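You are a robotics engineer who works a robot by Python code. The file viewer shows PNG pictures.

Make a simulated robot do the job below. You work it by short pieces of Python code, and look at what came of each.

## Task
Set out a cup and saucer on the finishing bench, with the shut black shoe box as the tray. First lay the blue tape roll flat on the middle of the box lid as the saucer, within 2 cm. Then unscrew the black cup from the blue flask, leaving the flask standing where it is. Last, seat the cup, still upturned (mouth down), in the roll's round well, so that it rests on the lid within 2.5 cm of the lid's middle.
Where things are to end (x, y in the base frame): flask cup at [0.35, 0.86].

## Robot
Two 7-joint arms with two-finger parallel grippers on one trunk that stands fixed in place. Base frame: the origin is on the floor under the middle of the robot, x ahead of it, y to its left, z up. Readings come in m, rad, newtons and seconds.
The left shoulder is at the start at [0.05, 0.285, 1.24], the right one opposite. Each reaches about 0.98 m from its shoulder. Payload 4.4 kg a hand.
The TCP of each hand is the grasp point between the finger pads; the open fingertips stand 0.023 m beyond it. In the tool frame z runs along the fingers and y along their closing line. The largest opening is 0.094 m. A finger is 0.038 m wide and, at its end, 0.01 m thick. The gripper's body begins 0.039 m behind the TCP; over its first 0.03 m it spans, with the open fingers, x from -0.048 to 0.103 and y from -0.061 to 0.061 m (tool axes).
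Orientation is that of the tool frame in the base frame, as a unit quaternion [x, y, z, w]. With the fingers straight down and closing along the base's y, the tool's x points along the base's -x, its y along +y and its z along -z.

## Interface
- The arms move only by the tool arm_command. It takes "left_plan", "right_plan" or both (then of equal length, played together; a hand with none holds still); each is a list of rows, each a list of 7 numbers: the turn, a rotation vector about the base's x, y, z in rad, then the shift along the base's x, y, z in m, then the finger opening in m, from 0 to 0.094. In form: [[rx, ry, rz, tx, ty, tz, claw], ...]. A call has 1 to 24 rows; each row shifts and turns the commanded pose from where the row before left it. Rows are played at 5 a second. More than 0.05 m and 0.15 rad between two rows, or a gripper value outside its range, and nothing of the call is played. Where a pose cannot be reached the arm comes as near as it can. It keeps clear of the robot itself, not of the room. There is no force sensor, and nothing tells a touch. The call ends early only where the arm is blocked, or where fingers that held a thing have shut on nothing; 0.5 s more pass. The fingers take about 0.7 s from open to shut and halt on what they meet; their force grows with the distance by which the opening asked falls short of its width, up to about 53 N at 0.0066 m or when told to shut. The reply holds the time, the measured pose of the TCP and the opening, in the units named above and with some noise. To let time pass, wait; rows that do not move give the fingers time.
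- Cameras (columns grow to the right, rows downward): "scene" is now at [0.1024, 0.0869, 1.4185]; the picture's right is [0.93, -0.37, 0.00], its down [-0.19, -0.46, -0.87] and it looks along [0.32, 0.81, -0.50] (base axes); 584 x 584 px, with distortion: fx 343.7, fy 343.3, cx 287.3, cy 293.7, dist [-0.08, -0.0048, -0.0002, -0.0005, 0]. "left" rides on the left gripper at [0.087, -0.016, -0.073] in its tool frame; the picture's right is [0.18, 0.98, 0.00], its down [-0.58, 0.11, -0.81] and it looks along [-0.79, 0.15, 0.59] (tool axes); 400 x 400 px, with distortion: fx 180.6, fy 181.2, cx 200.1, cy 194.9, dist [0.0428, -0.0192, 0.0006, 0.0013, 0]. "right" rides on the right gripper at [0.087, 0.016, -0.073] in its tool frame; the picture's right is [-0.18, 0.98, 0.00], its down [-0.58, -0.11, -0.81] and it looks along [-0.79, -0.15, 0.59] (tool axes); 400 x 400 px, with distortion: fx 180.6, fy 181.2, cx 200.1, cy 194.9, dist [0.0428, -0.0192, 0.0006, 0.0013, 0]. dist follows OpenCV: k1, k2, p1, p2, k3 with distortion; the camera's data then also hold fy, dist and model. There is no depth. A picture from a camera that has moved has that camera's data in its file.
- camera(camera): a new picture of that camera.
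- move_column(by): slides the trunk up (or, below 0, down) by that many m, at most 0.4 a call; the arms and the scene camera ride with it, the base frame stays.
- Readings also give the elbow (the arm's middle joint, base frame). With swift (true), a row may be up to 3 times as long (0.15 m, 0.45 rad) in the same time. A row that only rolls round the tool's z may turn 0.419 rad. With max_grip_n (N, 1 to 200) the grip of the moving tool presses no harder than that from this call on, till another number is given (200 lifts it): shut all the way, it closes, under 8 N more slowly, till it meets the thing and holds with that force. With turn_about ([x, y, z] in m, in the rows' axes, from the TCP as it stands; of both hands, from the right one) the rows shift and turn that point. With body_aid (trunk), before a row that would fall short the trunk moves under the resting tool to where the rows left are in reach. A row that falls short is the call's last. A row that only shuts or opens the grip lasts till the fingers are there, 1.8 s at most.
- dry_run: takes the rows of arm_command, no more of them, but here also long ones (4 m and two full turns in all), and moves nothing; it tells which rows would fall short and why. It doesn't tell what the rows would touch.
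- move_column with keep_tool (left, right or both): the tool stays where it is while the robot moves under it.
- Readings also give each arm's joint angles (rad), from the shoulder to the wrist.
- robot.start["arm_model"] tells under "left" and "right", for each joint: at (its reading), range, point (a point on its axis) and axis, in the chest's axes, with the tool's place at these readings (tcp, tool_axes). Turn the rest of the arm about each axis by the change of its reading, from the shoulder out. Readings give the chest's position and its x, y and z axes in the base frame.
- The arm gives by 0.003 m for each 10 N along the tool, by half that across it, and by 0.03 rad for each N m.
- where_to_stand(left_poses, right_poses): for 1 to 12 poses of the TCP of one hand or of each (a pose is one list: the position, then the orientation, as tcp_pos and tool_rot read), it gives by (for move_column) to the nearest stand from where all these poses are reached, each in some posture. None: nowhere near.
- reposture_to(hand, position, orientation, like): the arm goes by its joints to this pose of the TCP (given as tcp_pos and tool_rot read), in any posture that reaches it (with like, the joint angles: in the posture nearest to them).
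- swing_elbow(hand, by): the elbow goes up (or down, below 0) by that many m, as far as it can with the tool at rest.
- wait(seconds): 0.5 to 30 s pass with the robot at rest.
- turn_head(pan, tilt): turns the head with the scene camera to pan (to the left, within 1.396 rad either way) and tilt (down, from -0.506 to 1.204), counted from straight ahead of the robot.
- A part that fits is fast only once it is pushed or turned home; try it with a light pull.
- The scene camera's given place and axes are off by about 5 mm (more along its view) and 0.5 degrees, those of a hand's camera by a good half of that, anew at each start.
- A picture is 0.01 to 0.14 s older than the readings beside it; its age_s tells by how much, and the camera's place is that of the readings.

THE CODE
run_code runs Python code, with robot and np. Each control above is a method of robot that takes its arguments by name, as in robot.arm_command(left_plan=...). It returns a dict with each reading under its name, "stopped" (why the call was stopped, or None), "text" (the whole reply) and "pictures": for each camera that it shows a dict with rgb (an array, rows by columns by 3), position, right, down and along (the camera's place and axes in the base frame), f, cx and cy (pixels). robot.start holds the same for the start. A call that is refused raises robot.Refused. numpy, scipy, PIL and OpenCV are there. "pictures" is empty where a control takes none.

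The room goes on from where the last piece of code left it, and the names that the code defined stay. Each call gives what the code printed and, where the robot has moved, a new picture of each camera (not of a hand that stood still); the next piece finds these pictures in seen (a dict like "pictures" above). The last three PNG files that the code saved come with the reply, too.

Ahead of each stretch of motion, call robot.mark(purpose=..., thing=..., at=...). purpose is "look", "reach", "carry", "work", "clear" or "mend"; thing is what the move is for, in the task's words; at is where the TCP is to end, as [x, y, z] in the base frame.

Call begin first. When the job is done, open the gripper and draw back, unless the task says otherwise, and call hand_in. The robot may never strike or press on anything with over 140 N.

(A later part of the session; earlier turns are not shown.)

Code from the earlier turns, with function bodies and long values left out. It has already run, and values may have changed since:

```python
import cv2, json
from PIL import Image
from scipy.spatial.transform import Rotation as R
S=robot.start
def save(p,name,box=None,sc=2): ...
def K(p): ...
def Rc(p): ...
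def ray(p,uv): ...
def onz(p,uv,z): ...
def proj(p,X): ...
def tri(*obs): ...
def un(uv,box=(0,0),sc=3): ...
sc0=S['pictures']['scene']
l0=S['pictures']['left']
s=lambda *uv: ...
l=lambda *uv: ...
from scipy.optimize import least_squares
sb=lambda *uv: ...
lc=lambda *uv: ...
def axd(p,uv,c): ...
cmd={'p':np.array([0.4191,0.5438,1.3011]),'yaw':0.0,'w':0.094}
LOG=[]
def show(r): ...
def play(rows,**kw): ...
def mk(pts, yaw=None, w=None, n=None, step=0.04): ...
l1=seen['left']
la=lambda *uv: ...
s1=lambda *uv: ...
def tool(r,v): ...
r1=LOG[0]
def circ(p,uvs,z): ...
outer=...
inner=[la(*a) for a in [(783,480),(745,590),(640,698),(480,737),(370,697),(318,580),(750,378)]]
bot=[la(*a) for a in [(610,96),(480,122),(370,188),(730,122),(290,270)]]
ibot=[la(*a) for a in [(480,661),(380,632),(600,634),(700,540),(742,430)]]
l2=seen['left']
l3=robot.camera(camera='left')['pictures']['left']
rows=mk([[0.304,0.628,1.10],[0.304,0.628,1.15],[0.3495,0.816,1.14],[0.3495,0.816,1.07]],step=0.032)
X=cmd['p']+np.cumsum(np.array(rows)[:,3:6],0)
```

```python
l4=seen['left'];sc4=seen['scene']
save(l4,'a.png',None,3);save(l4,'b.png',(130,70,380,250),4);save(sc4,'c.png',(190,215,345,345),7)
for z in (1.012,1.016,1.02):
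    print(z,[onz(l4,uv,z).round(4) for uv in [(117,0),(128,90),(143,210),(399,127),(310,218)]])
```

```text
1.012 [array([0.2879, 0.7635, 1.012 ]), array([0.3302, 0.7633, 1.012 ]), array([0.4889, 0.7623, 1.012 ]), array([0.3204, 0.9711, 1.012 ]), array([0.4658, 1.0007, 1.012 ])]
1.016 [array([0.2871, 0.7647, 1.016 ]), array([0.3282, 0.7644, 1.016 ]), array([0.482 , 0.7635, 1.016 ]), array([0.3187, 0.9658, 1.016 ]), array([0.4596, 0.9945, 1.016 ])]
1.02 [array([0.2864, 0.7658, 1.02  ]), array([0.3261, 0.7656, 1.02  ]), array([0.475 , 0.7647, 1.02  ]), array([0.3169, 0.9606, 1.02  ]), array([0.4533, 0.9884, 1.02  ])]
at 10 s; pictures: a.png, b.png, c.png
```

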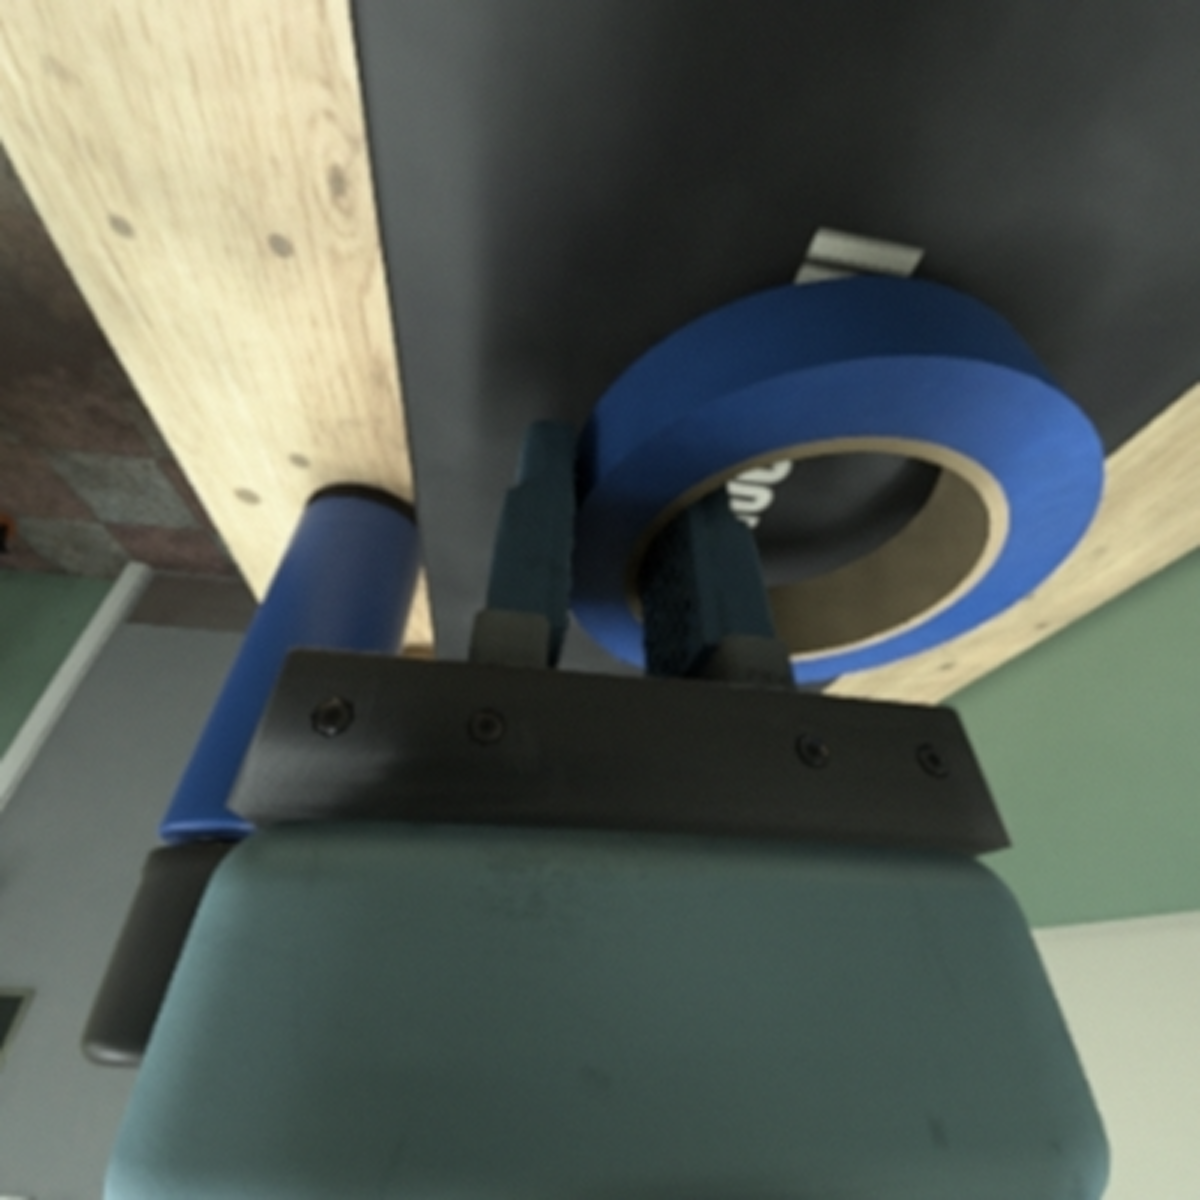

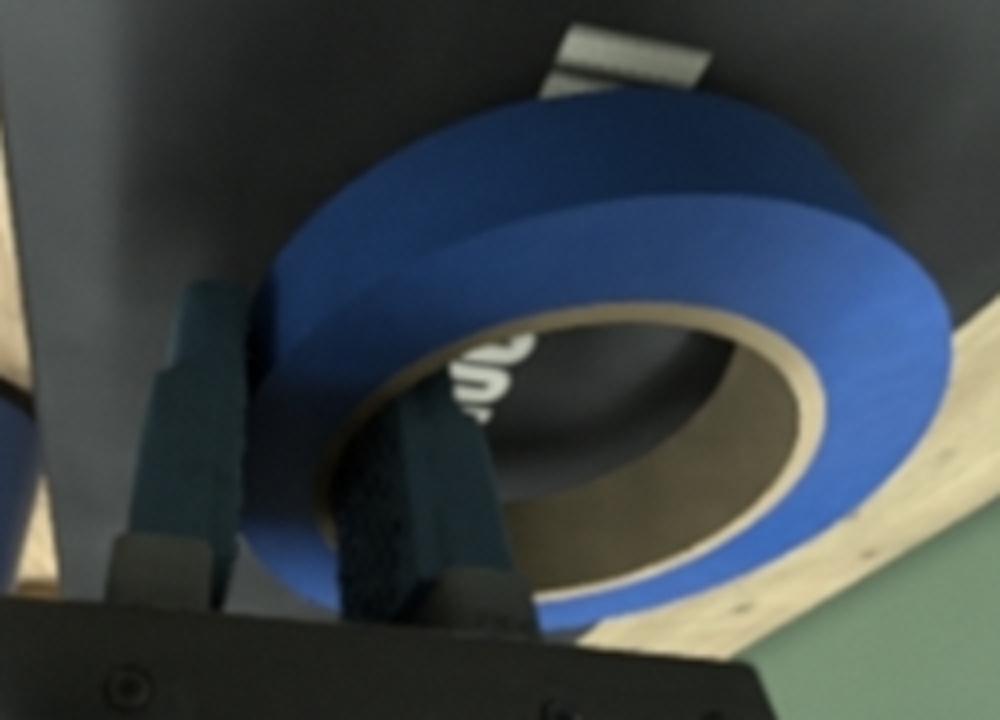

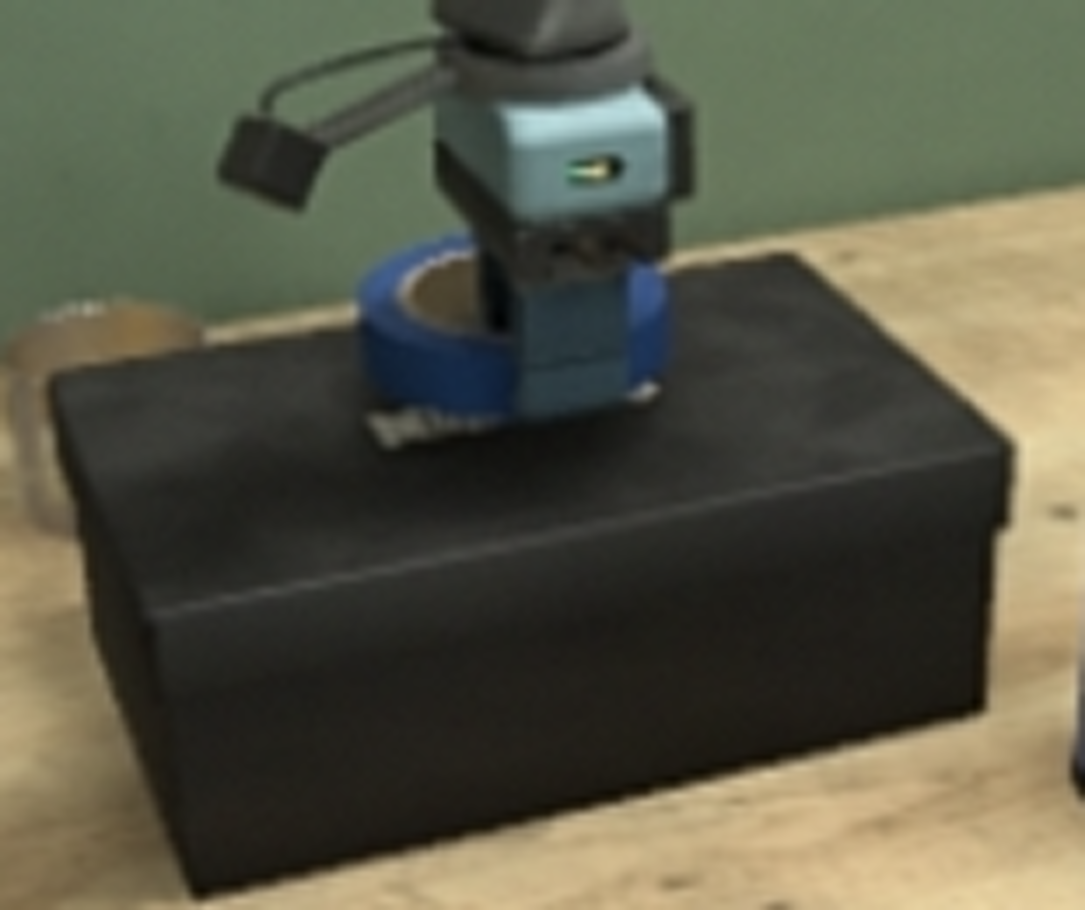

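```python
Rt0=R.from_quat(S['left_tool_rot']).as_matrix()
def adj(p,x):
    Rm=Rc(p);U,_,V=np.linalg.svd(Rm);Rm=U@V
    q=dict(p);q['position']=np.array(p['position'])+Rm@x[:3];M=Rm@R.from_rotvec(x[3:6]).as_matrix()
    q['right'],q['down'],q['along']=M.T;return q
lb=lambda *uv: un(uv,(130,70),4); s4=lambda *uv: un(uv,(190,215),7); sa=lambda *uv: un(uv,(240,320),14)
V={'s':sc0,'l0':l0,'l1':l1,'l2':l2,'l4':l4}
knots=[{'s':s(893,643),'l0':l(734,247),'l1':la(259,1053),'l4':l(299,460)},
{'s':s(997,669),'l0':l(674,287),'l1':la(129,1098),'l4':l(247,496)},
{'s':s(718,749),'l0':l(747,35),'l1':la(195,780),'l2':lb(223,574),'l4':l(121,226)},
{'s':s(656,676),'l0':l(842,49),'l4':l(280,244)},
{'s':s(859,391),'l0':l(906,413)},{'s':s(803,533),'l0':l(853,279)},{'s':(530,305),'l0':l(558,628)}]
lidp=[{'s':s(824,345),'l0':l(890,363)},{'s':s(667,208),'l0':l(1120,405)},{'s':s(137,296)},{'s':s(210,468)},
{'s':s4(384,449),'l4':lb(573,24)},{'s':s4(368,413),'l4':lb(713,53)}]
rollobs=[('l1',outer,1,0),('l1',inner,1,1),('l1',bot,0,0),('l1',ibot,0,1),
('l2',[lb(*a) for a in [(690,192),(560,206),(440,245),(830,215),(920,280),(945,350),(900,465),(750,572),(340,612),(260,562)]],1,0),
('l2',[lb(*a) for a in [(792,410),(755,492),(660,570),(400,582),(335,537),(322,490),(760,360)]],1,1),
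('l2',[lb(*a) for a in [(630,88),(500,108),(380,165),(290,236),(760,116)]],0,0),
('s',[sa(*a) for a in [(108,420),(800,400),(460,180),(450,620)]],1,0),
('s',[sa(*a) for a in [(460,742),(250,695),(680,675)]],0,0)]
flobs=[('s',sb(214,430)),('s',sb(188,700)),('s',sb(170,900)),('s',sb(506,430)),('s',sb(468,700)),('s',sb(433,920)),('l0',lc(133,340)),('l0',lc(191,620)),('l0',lc(372,260)),('l0',lc(483,540)),('l1',la(219,1155)),('l1',la(427,1170)),('l4',l(283,560)),('l4',l(172,805)),('l4',l(408,620))]
fing=[(r1,[0.019,-0.0549/2-0.01,0.023],s1(487,855)),(r1,[-0.019,-0.0549/2-0.01,0.023],s1(625,820))]
def res(x):
    xh,xs=x[:6],x[6:12];zt,zl=x[12:14];rx,ry,ro,ri,rh=x[14:19];fx,fy,fr=x[19:22]
    W={k:adj(p,xs if k[0]=='s' else xh) for k,p in V.items()}
    out=[*(xh[:3]/0.002),*(xh[3:]/0.004),*(xs[:3]/[0.004,0.004,0.007]),*(xs[3:]/0.007)]
    i=22;LP=[]
    for grp,z in ((knots,zt),(lidp,zl)):
        for o in grp:
            X=np.r_[x[i:i+2],z];i+=2;LP.append(X)
            for k,uv in o.items(): out+=list((proj(W[k],X)[0]-uv)/0.5)
    A,B,C,D=LP[len(knots):len(knots)+4]
    for (P,Q),uvs in (((A,D),[l(351,0),l(385,270),l(434,640)]),((B,C),[l(1199,381),l(1106,459),lb(598,628)])):
        for uv in uvs:
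            o,d=ray(W['l4'],uv);n=np.cross(P-o,Q-o);out.append(n@d/np.linalg.norm(n)*200/0.7)
    for k,uvs,top,inn in rollobs:
        for uv in uvs:
            P=onz(W[k],uv,zt+rh*top);v=P[:2]-[rx,ry];rr=ri if inn else ro
            out.append((np.linalg.norm(v)-rr)/np.linalg.norm(P-W[k]['position'])*W[k]['f']/0.8)
    for k,uv in flobs:
        dd,z=axd(W[k],uv,(fx,fy));out.append((dd-fr)/np.linalg.norm(np.array([fx,fy,z])-W[k]['position'])*W[k]['f']/0.6)
    for rr,v,uv in fing: out+=list((proj(W['s'],tool(rr,v))[0]-uv)/1.0)
    return np.array(out)
def ba():
    x0=np.r_[np.zeros(12),0.899,1.016,0.304,0.673,0.056,0.038,0.024,0.545,0.695,0.036]
    for grp,z in ((knots,.9),(lidp,1.016)):
        for o in grp:
            k=list(o)[0];x0=np.r_[x0,onz(V[k],o[k],z)[:2]]
    f=least_squares(res,x0,x_scale=0.003);sd=np.sqrt(np.diag(np.linalg.inv(f.jac.T@f.jac)))
    np.set_printoptions(suppress=True,linewidth=150)
    print(f.x[:22].round(4));print(sd[:22].round(4));print(f.x[22:].reshape(-1,2).round(4));print(f.fun.round(1));return f.x
X=ba()
```

```text
[ 0.0006 -0.0039 -0.0021 -0.0078 -0.0008 -0.0007  0.0004  0.0001  0.0012  0.0005  0.0051  0.0024  0.8971  1.0169  0.3064  0.6754  0.0559  0.0379
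  0.0256  0.5513  0.6989  0.0373]
[0.0016 0.0013 0.0016 0.0018 0.0019 0.0013 0.0024 0.0026 0.003  0.0032 0.0031 0.0023 0.0016 0.0017 0.0014 0.0017 0.0003 0.0002 0.0004 0.0015 0.0018
 0.0004]
[[0.5044 0.6663]
 [0.5415 0.6275]
 [0.3896 0.6282]
 [0.3847 0.6891]
 [0.6203 0.8994]
 [0.5097 0.7716]
 [1.1065 0.5937]
 [0.5105 0.7656]
 [0.5131 0.9605]
 [0.1952 0.9636]
 [0.1956 0.7648]
 [0.2993 0.8523]
 [0.2993 0.8757]]
[ 0.3 -1.9 -1.1 -1.9 -0.2 -0.2  0.1  0.   0.2  0.1  0.7  0.3 -0.3  0.4  0.7  0.8  0.5  0.  -1.   0.1  0.6  0.6  0.3  0.   1.1 -0.1 -0.6  0.1  0.5
 -0.2  1.1 -0.2  0.9  1.2  0.8 -0.2 -2.2  0.8 -0.4 -0.5  1.2 -0.1 -1.   0.9  0.2  1.2  0.6  0.5 -0.6  0.5 -0.1  0.5 -0.3 -1.4 -1.5 -0.7 -0.5 -0.2
 -0.8 -0.2  0.7 -0.3  2.2  1.9 -0.3 -1.9 -0.2 -0.9  1.  -0.6  0.  -0.2  0.6  2.1  0.2  0.1  0.4 -0.2 -0.6  0.2  0.7  2.8  1.5  1.1 -0.2 -0.1  0.3
 -0.9 -1.  -1.5  0.3 -0.   0.1  2.4 -0.2 -1.8 -1.2 -1.4 -0.6 -0.3  0.8  0.6  0.3 -0.2  0.6 -0.1  0.1  0.   1.1  0.1  0.   0.6  0.9  0.7  0.1 -0.6
 -0.3  0.9  1.   0.4 -0.7 -0.5 -1.8  4.5  0.2  0.3  0.8 -0.7 -1.  -1.2 -2.  -0.8 -1.2  0.4  0.2  0.7  0.6  0.2 -0.3 -0.6  0.3  0.3 -0.   0.1  0.4
  0.1 -0.3 -0.8 -0.   0.   0.6 -0.8 -0.5  0.2  0.3 -1.3  0.7 -0.6  0.5]
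at 10 s; pictures: none, as the robot has not moved
```

```python
robot.mark(purpose='carry',thing='blue tape roll',at=[0.3495,0.816,1.047])
r=play([[0,0,0,0,0,-0.011,0],[0,0,0,0,0,-0.008,0],[0,0,0,0,0,-0.005,0]])
l5=robot.camera(camera='left')['pictures']['left'];save(l5,'b.png',(130,70,380,250),4)
```

```text
t 10.6 stop None tcp [0.3491, 0.8158, 1.0461] err [-0.4 -0.2  0.1] ypr [-0.002 -0.004  0.002] cmdyaw 0.0 w 0.0213
  q [0.648, 1.88, -1.019, 1.564, 1.834, -1.232, -0.288] elbow [-0.0087, 0.6902, 1.3346] chest [0.0002, -0.0014, 1.2399]
at 11 s; pictures: scene, left, b.png
```

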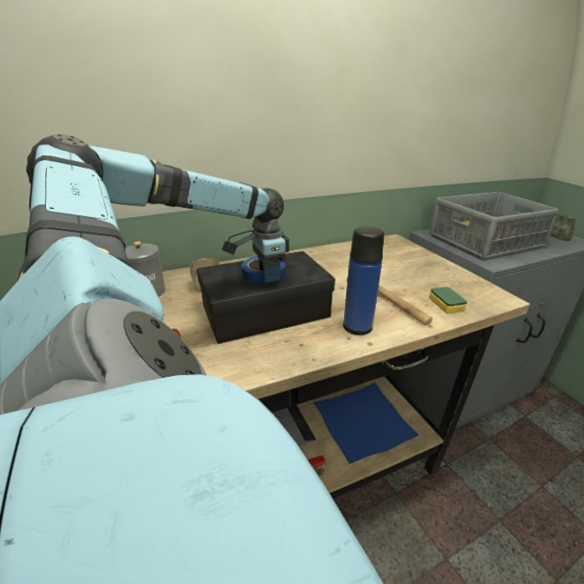

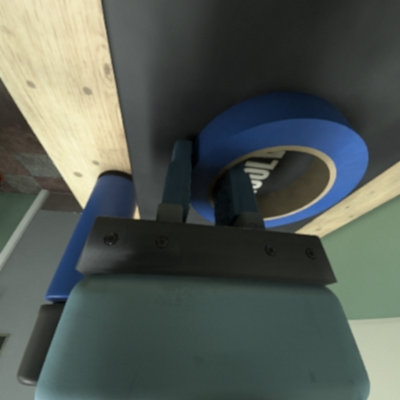

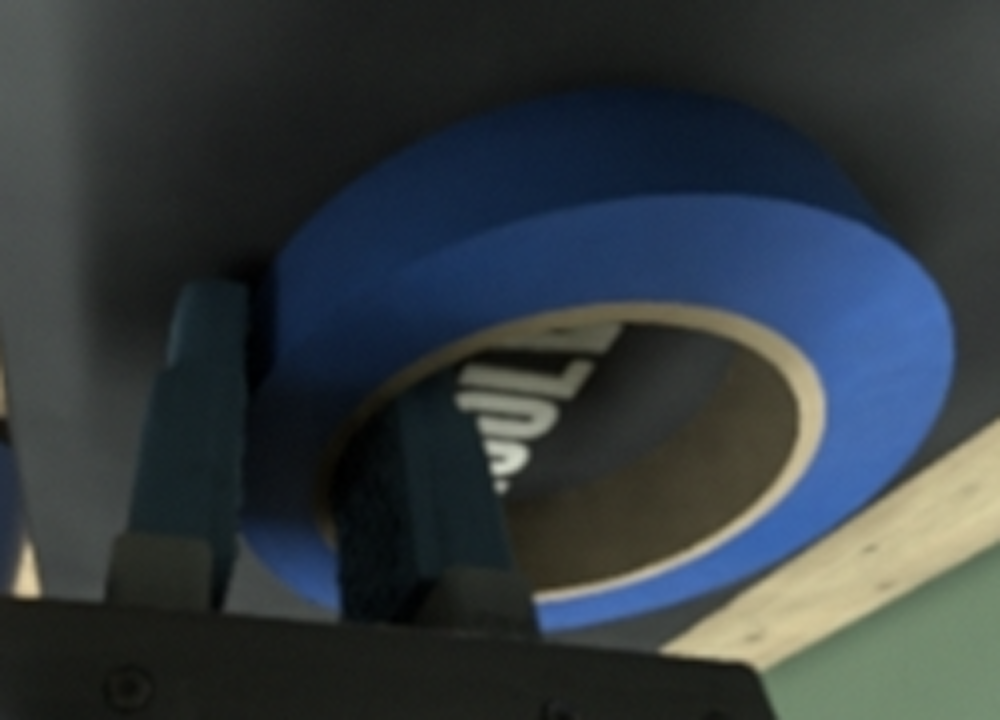

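```python
r5=LOG[-1]
robot.mark(purpose='clear',thing='blue tape roll',at=[0.3495,0.816,1.13])
r=play([[0,0,0,0,0,0,0.05],[0,0,0,0,0,0.018,0.05],[0,0,0,0,0,0.033,0.05],[0,0,0,0,0,0.033,0.06]])
l6=robot.camera(camera='left')['pictures']['left'];sc6=robot.camera(camera='scene')['pictures']['scene']
save(l6,'a.png',None,3);save(l5,'b.png',(0,270,100,400),8);save(l4,'c.png',(10,250,110,380),8)
```

```text
t 12.5 stop None tcp [0.3491, 0.8154, 1.1305] err [-0.4 -0.6  0.5] ypr [-0.002 -0.004  0.002] cmdyaw 0.0 w 0.0597
  q [0.674, 1.934, -0.881, 1.56, 1.859, -1.401, -0.293] elbow [-0.0241, 0.6841, 1.3544] chest [0.0003, -0.001, 1.2398]
at 13 s; pictures: scene, left, a.png, b.png, c.png
```

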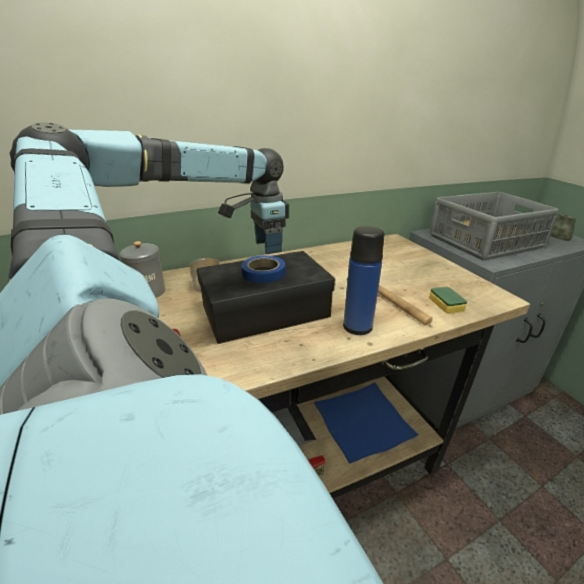

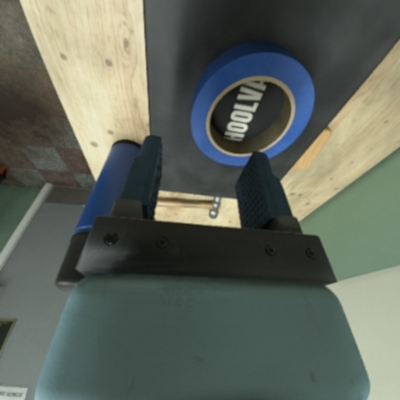

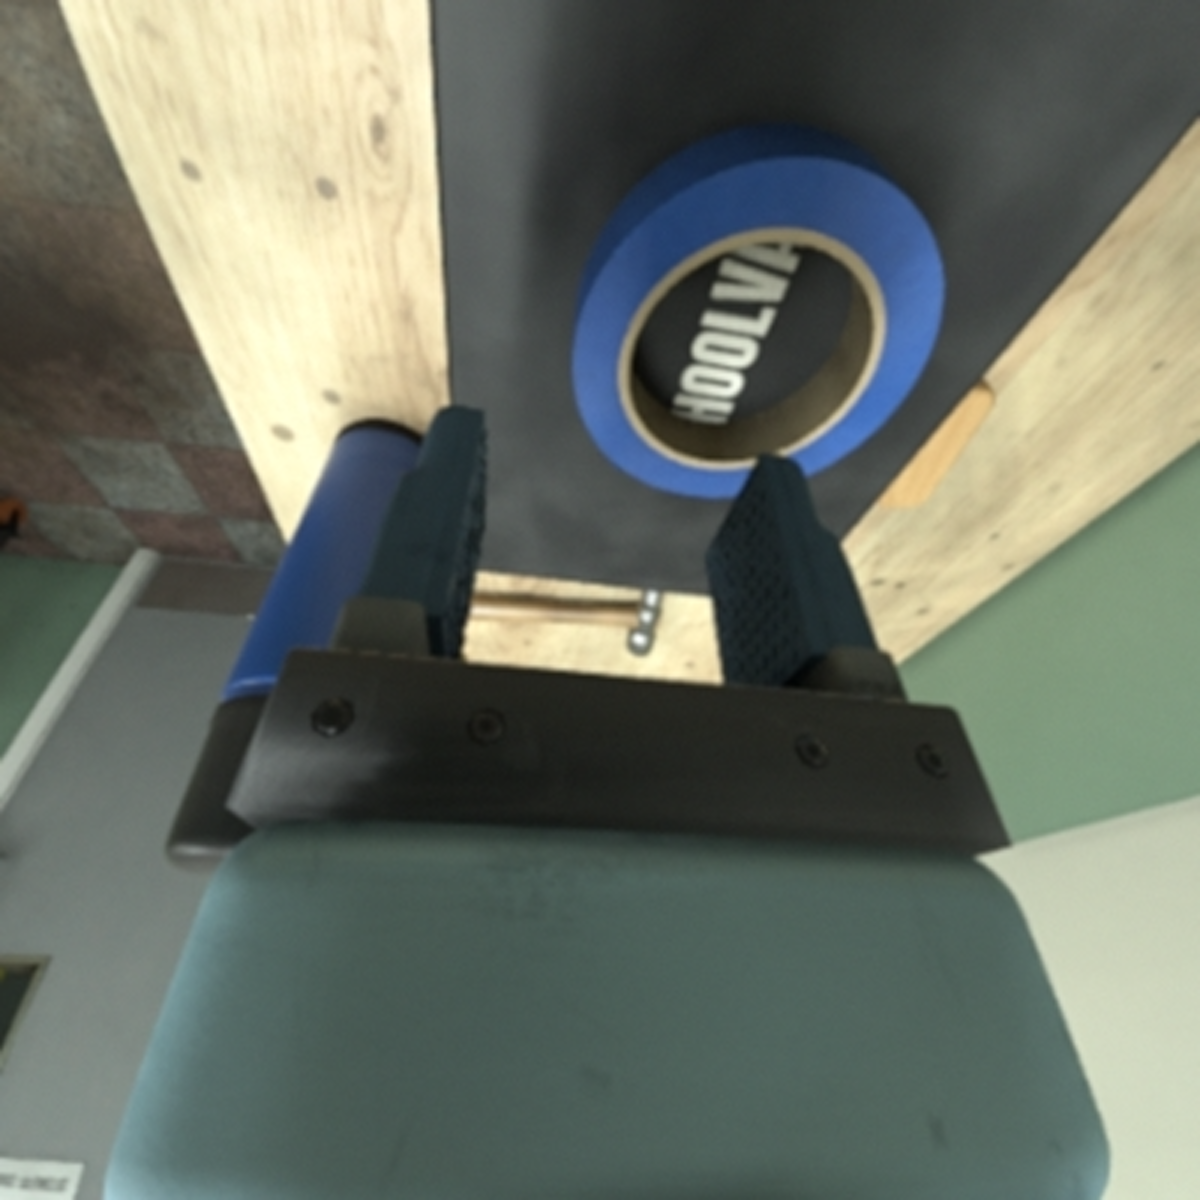

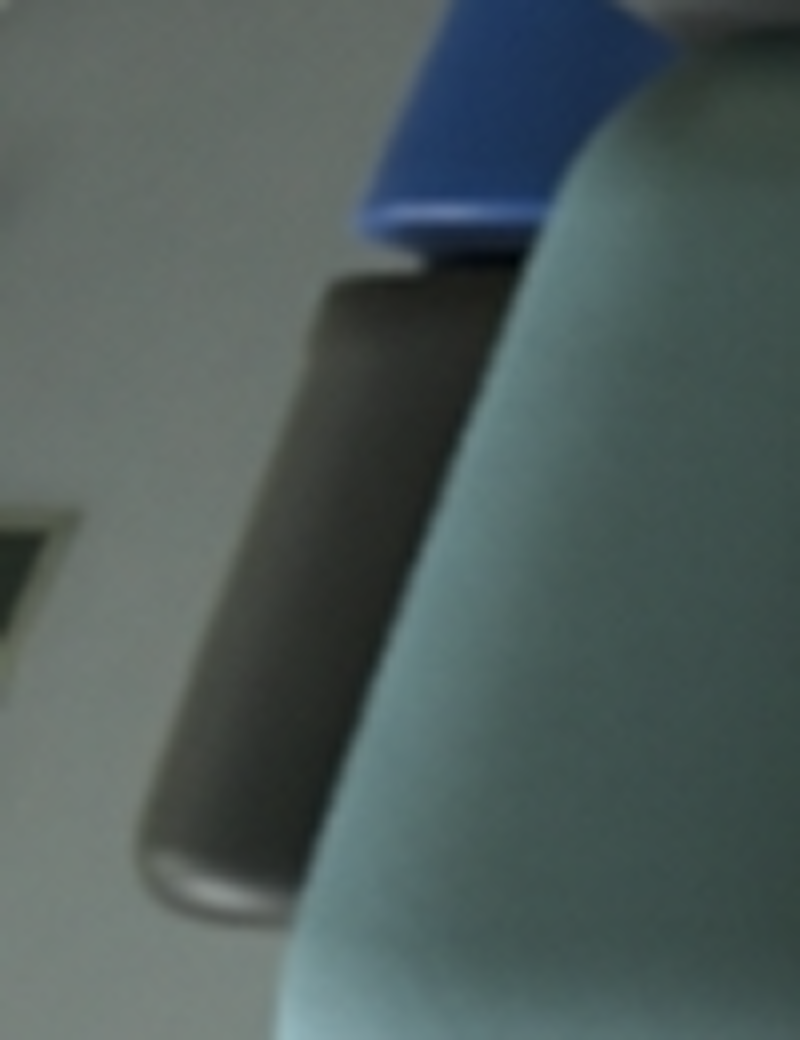

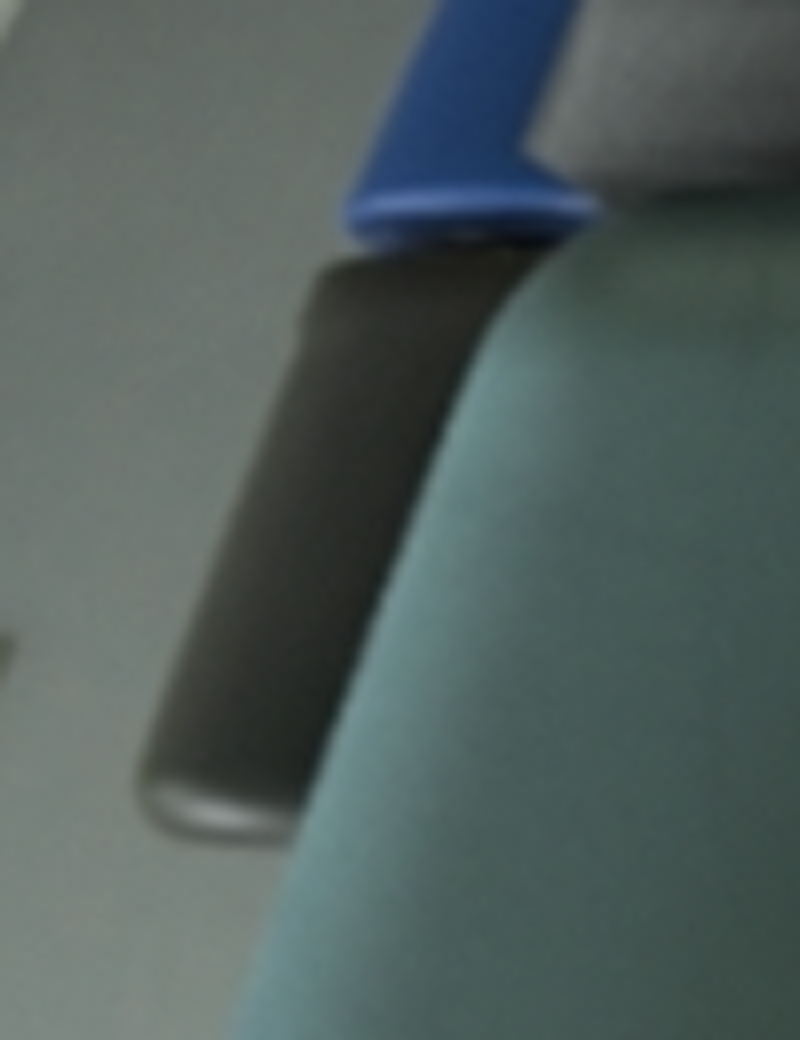

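```python
V['l6']=l6;V['l5']=l5
for k,uv in zip(range(4),[(331,396),(283,432),(190,170),(326,187)]): knots[k]['l6']=l(*uv)
b5=lambda *uv: un(uv,(0,270),8); c4=lambda *uv: un(uv,(10,250),8)
flobs+= [('l6',l(310,500)),('l6',l(235,665)),('l5',b5(400,110))]
import io,contextlib
with contextlib.redirect_stdout(io.StringIO()): X=ba()
print(X[:22].round(4))
H=lambda p:adj(p,X[:6]); SC=lambda p:adj(p,X[6:12])
F=X[19:21]
for uv in [(356,220),(425,262),(328,282),(305,350),(295,400),(225,600),(137,850),(175,910)]: print(np.round(axd(H(l5),b5(*uv),F),4))
for uv in [(229,320),(521,335),(256,125),(533,135),(395,100)]: print('s',np.round(axd(SC(sc0),sb(*uv),F),4))
print(circ(H(l6),[l(*a) for a in [(790,155),(890,185),(944,290),(915,385),(840,458),(700,497),(610,462),(573,370),(610,262),(690,188)]],X[13]+X[18]))
print([onz(H(l6),l(*a),X[13]).round(4) for a in [(432,0),(450,400),(480,570),(705,594),(1199,118),(845,537)]])
d=robot.dry_run(left_plan=[[0,0,-0.6,0.03,-0.01,0.1,0.094],[0,0,-1.9,0.171,-0.107,0.0,0.094],[0,0,0,0,0,-0.08,0.094],[0,0,2.7,0,0,0,0],[0,0,2.7,0,0,0,0]]);print(d['text'])
AM=S['arm_model']['left']
def fk(q):
    p=np.array(AM['tcp']);M=np.array(AM['tool_axes']).T;e=np.array(AM['point'][3])
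    for i in range(6,-1,-1):
        a=np.array(AM['axis'][i]);Q=R.from_rotvec(a/np.linalg.norm(a)*(q[i]-AM['at'][i])).as_matrix();c=np.array(AM['point'][i])
        p=c+Q@(p-c);M=Q@M
        if i<3:e=c+Q@(e-c)
    o=np.array([0.0003,-0.0012,1.24]);return p+o,M,e+o
def ik(p,yaw,ez,q0):
    Mt=(R.from_rotvec([0,0,yaw])*R.from_quat([0,1,0,0])).as_matrix()
    def f(q):
        a,M,e=fk(q);return np.r_[a-p,R.from_matrix(M@Mt.T).as_rotvec(),0.1*(e[2]-ez)]
    return least_squares(f,q0).x
for ez in (1.3,1.35,1.4): print(ik([0.551,0.699,1.15],0,ez,r['left_joint angles']).round(3))
```

```text
[ 0.0005 -0.0039 -0.0021 -0.0093  0.0028 -0.003   0.0009  0.0007  0.0025  0.0015  0.0039  0.0005  0.8972  1.0169  0.3063  0.6757  0.056   0.038
  0.0255  0.5504  0.6994  0.0375]
[0.0388 1.0897]
[0.0284 1.0944]
[0.0389 1.0975]
[0.0382 1.1056]
[0.0369 1.1114]
[0.0357 1.1333]
[0.035  1.1583]
[0.0288 1.1643]
s [0.0364 1.099 ]
s [0.0377 1.103 ]
s [0.0343 1.1524]
s [0.0338 1.1563]
s [0.0008 1.1616]
(array([0.3515, 0.8628, 0.056 ]), np.float64(0.0008))
[array([0.2905, 0.764 , 1.0169]), array([0.399 , 0.7639, 1.0169]), array([0.5088, 0.7761, 1.0169]), array([0.5077, 0.9078, 1.0169]), array([0.2743, 0.9602, 1.0169]), array([0.4452, 0.9606, 1.0169])]
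every row is in reach
[ 2.209  1.328 -2.198  1.395  1.713 -1.593  0.021]
[-0.634  1.912  0.496  1.395  1.871 -1.461 -0.009]
[ 2.63   1.099 -2.931  1.395  2.048 -1.326 -0.065]
at 13 s; pictures: scene
```

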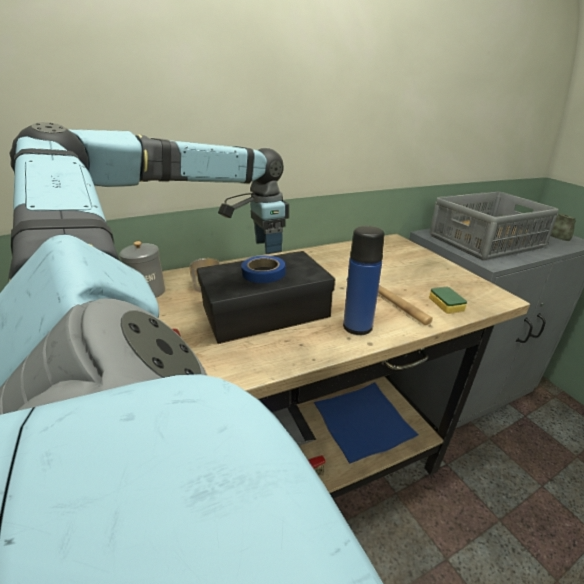

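```python
rows=mk([[0.352,0.815,1.24],[0.50,0.73,1.26],[0.5505,0.699,1.225]],yaw=-2.8,w=0.094,n=24)
print(np.abs(np.array(rows)).max(0))
d=robot.dry_run(left_plan=[[float(x) for x in a] for a in rows]);print(d['text'])
if d['text'].startswith('every'):
    robot.mark(purpose='reach',thing='black cup',at=[0.5505,0.699,1.153])
    r=play(rows)
    l7=robot.camera(camera='left')['pictures']['left'];sc7=robot.camera(camera='scene')['pictures']['scene']
    save(l7,'a.png',None,3);save(sc7,'b.png',(315,140,435,290),7)
```

```text
[0.         0.         0.14563079 0.01271804 0.00738056 0.01039307 0.094     ]
every row is in reach
t 17.9 stop None tcp [0.5509, 0.6983, 1.2239] err [ 0.4 -0.7 -1.1] ypr [-2.7958  0.0039 -0.0007] cmdyaw -2.8 w 0.0915
  q [1.375, 1.283, -0.935, 1.346, 1.407, -1.993, -2.786] elbow [0.1815, 0.6833, 1.2265] chest [0.0003, -0.0013, 1.2403]
at 18 s; pictures: scene, left, a.png, b.png
```

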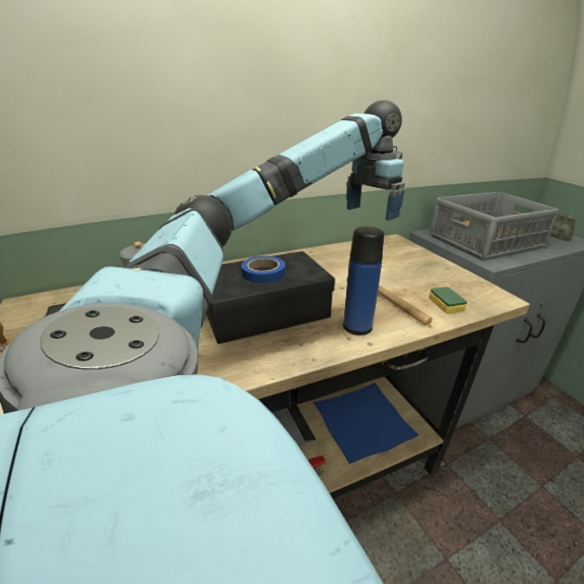

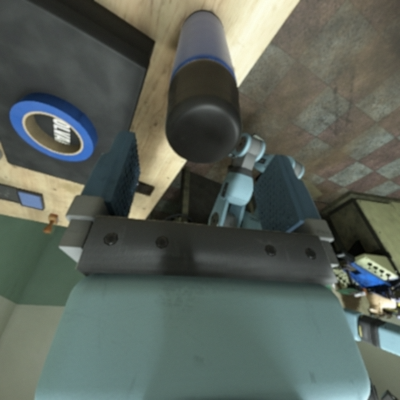

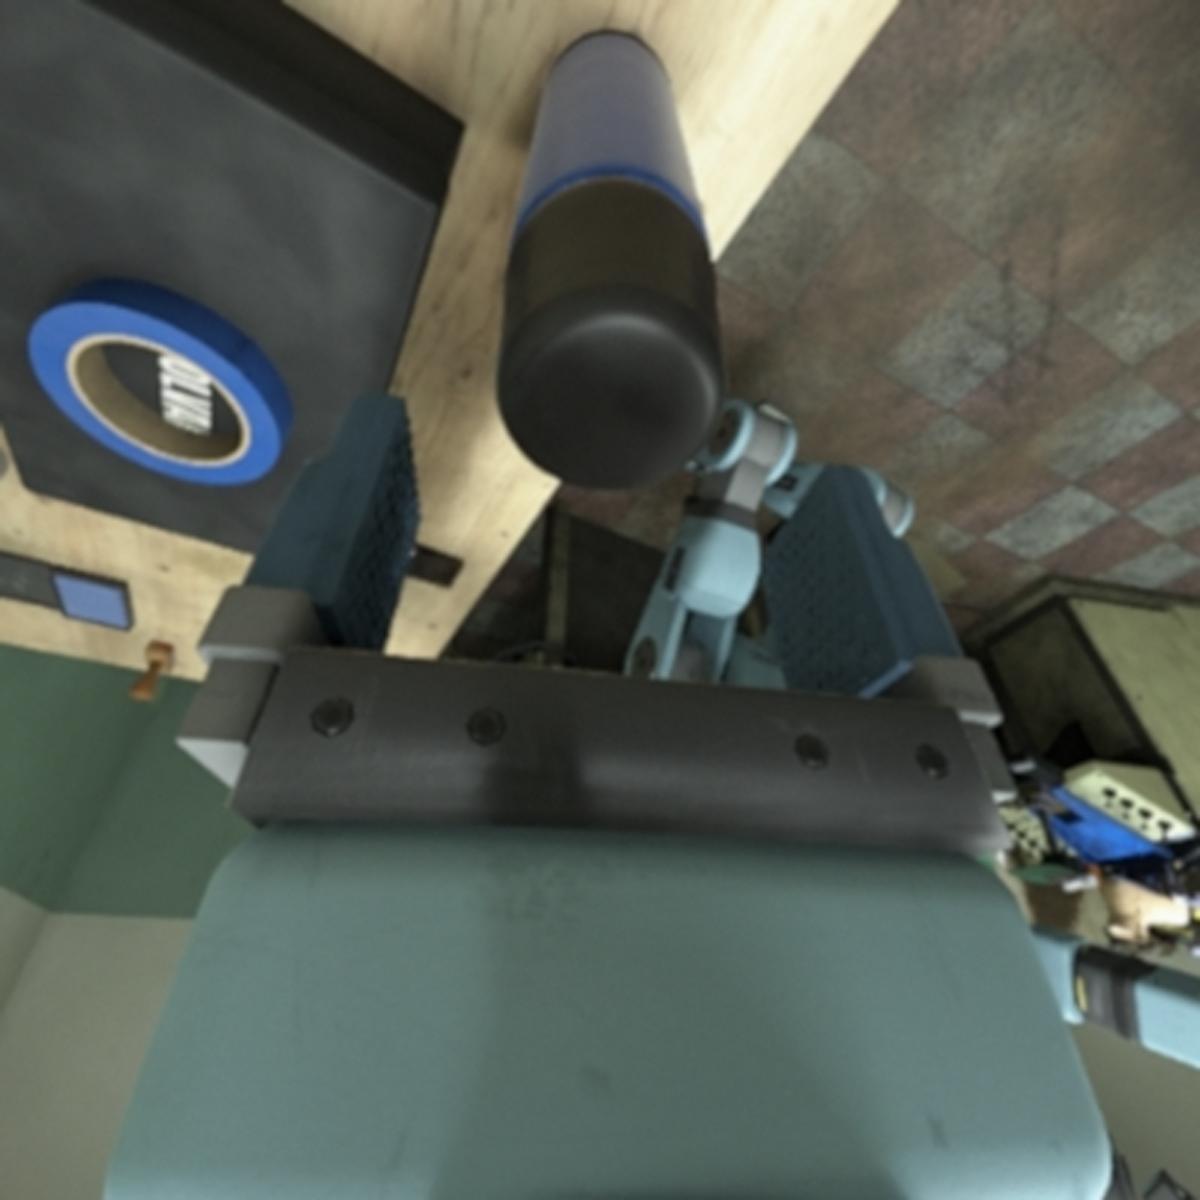

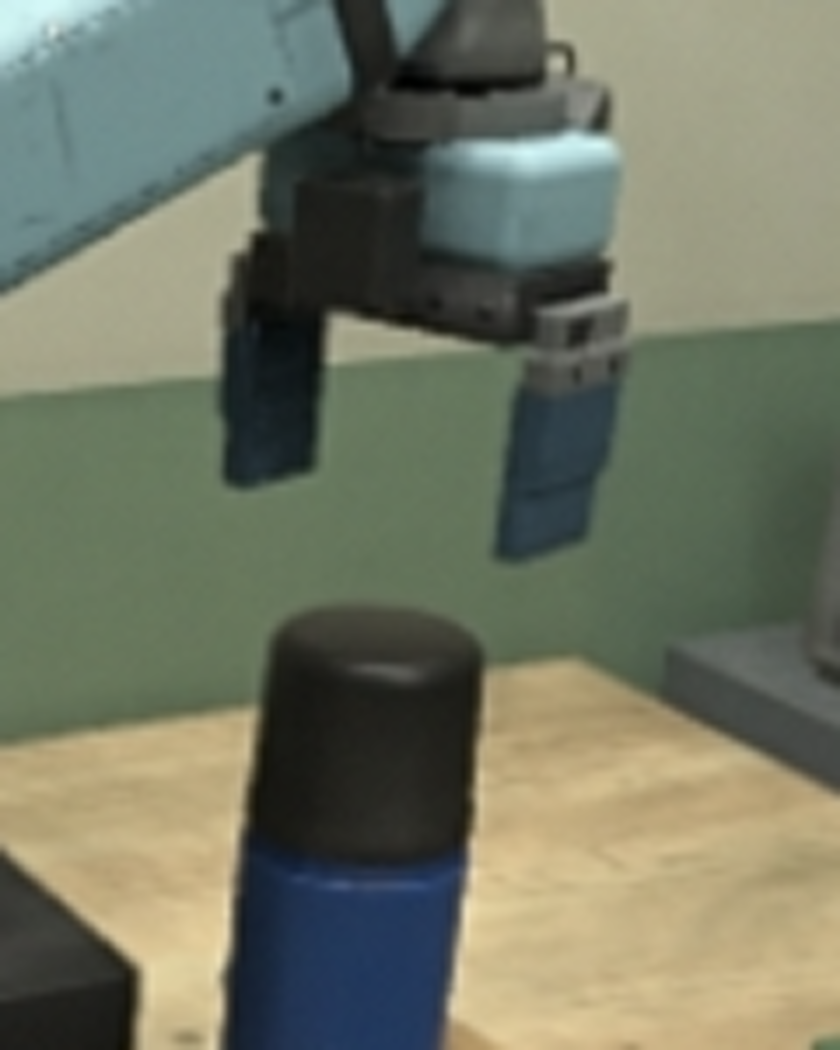

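```python
from scipy.ndimage import map_coordinates, gaussian_filter
def avgpic(name,n=6):
    P=[robot.camera(camera=name)['pictures'][name] for _ in range(n)]
    q=dict(P[0]);q['rgb']=np.mean([p['rgb'] for p in P],0)
    for k in ('position','right','down','along'): q[k]=np.mean([p[k] for p in P],0)
    return q
l7=avgpic('left');sc7=avgpic('scene');r7=LOG[-1]
def edge(p,uv,n,rng=2.5,fn=None):
    im=np.asarray(p['rgb'],float);t=np.arange(-rng-1,rng+1.01,0.1);n=np.array(n,float);n/=np.linalg.norm(n);tg=np.array([-n[1],n[0]])
    pr=np.mean([[map_coordinates(im[...,c],[uv[1]+t*n[1]+k*tg[1],uv[0]+t*n[0]+k*tg[0]],order=1) for c in range(3)] for k in (-1.5,-.75,0,.75,1.5)],0)
    if fn: pr=fn(pr)[None]
    g=np.linalg.norm(np.gradient(gaussian_filter(pr,(0,5)),axis=1),axis=0);g[:10]=0;g[-10:]=0;i=g.argmax()
    return tuple(np.array(uv)+t[i]*n),g[i]*10,t[i]
def cedges(p,c,rad,z,angs,rng=2.5,fn=None,th=3):
    out=[]
    for a in np.radians(angs):
        e=np.array([np.cos(a),np.sin(a),0]);P=np.r_[c[:2],z]+rad*e;u=proj(p,[P,P+1e-3*np.cross([0,0,1],e)]);tg=u[1]-u[0]
        uv,g,t=edge(p,u[0],[tg[1],-tg[0]],rng,fn)
        if g>th and abs(t)<rng-0.15: out.append(uv)
    return out
def draw(p,pts,name,box,sc):
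    im=np.asarray(p['rgb']).astype(np.uint8)[box[1]:box[3],box[0]:box[2]];im=cv2.resize(im,None,fx=sc,fy=sc,interpolation=cv2.INTER_CUBIC)
    for u in pts: cv2.circle(im,(int(round((u[0]-box[0]+.5)*sc-.5)),int(round((u[1]-box[1]+.5)*sc-.5))),2,(255,0,0),-1)
    Image.fromarray(im).save(name)
def ring(c,rad,z,n=48): a=np.linspace(0,2*np.pi,n,endpoint=False);return np.c_[c[0]+rad*np.cos(a),c[1]+rad*np.sin(a),np.full(n,z)]
P=np.r_[ring(F,.0375,.897),ring(F,.0365,1.097),ring(F,.0335,1.157),ring([.3515,.8628],.056,1.0424),ring([.3515,.8628],.038,1.0424)]
draw(l7,proj(H(l7),P),'a.png',(0,0,260,190),5)
im=np.clip(255*(l7['rgb']/255)**0.6,0,255);save(im,'b.png',(150,0,260,175),7)
```

```text
at 18 s; pictures: a.png, b.png
```

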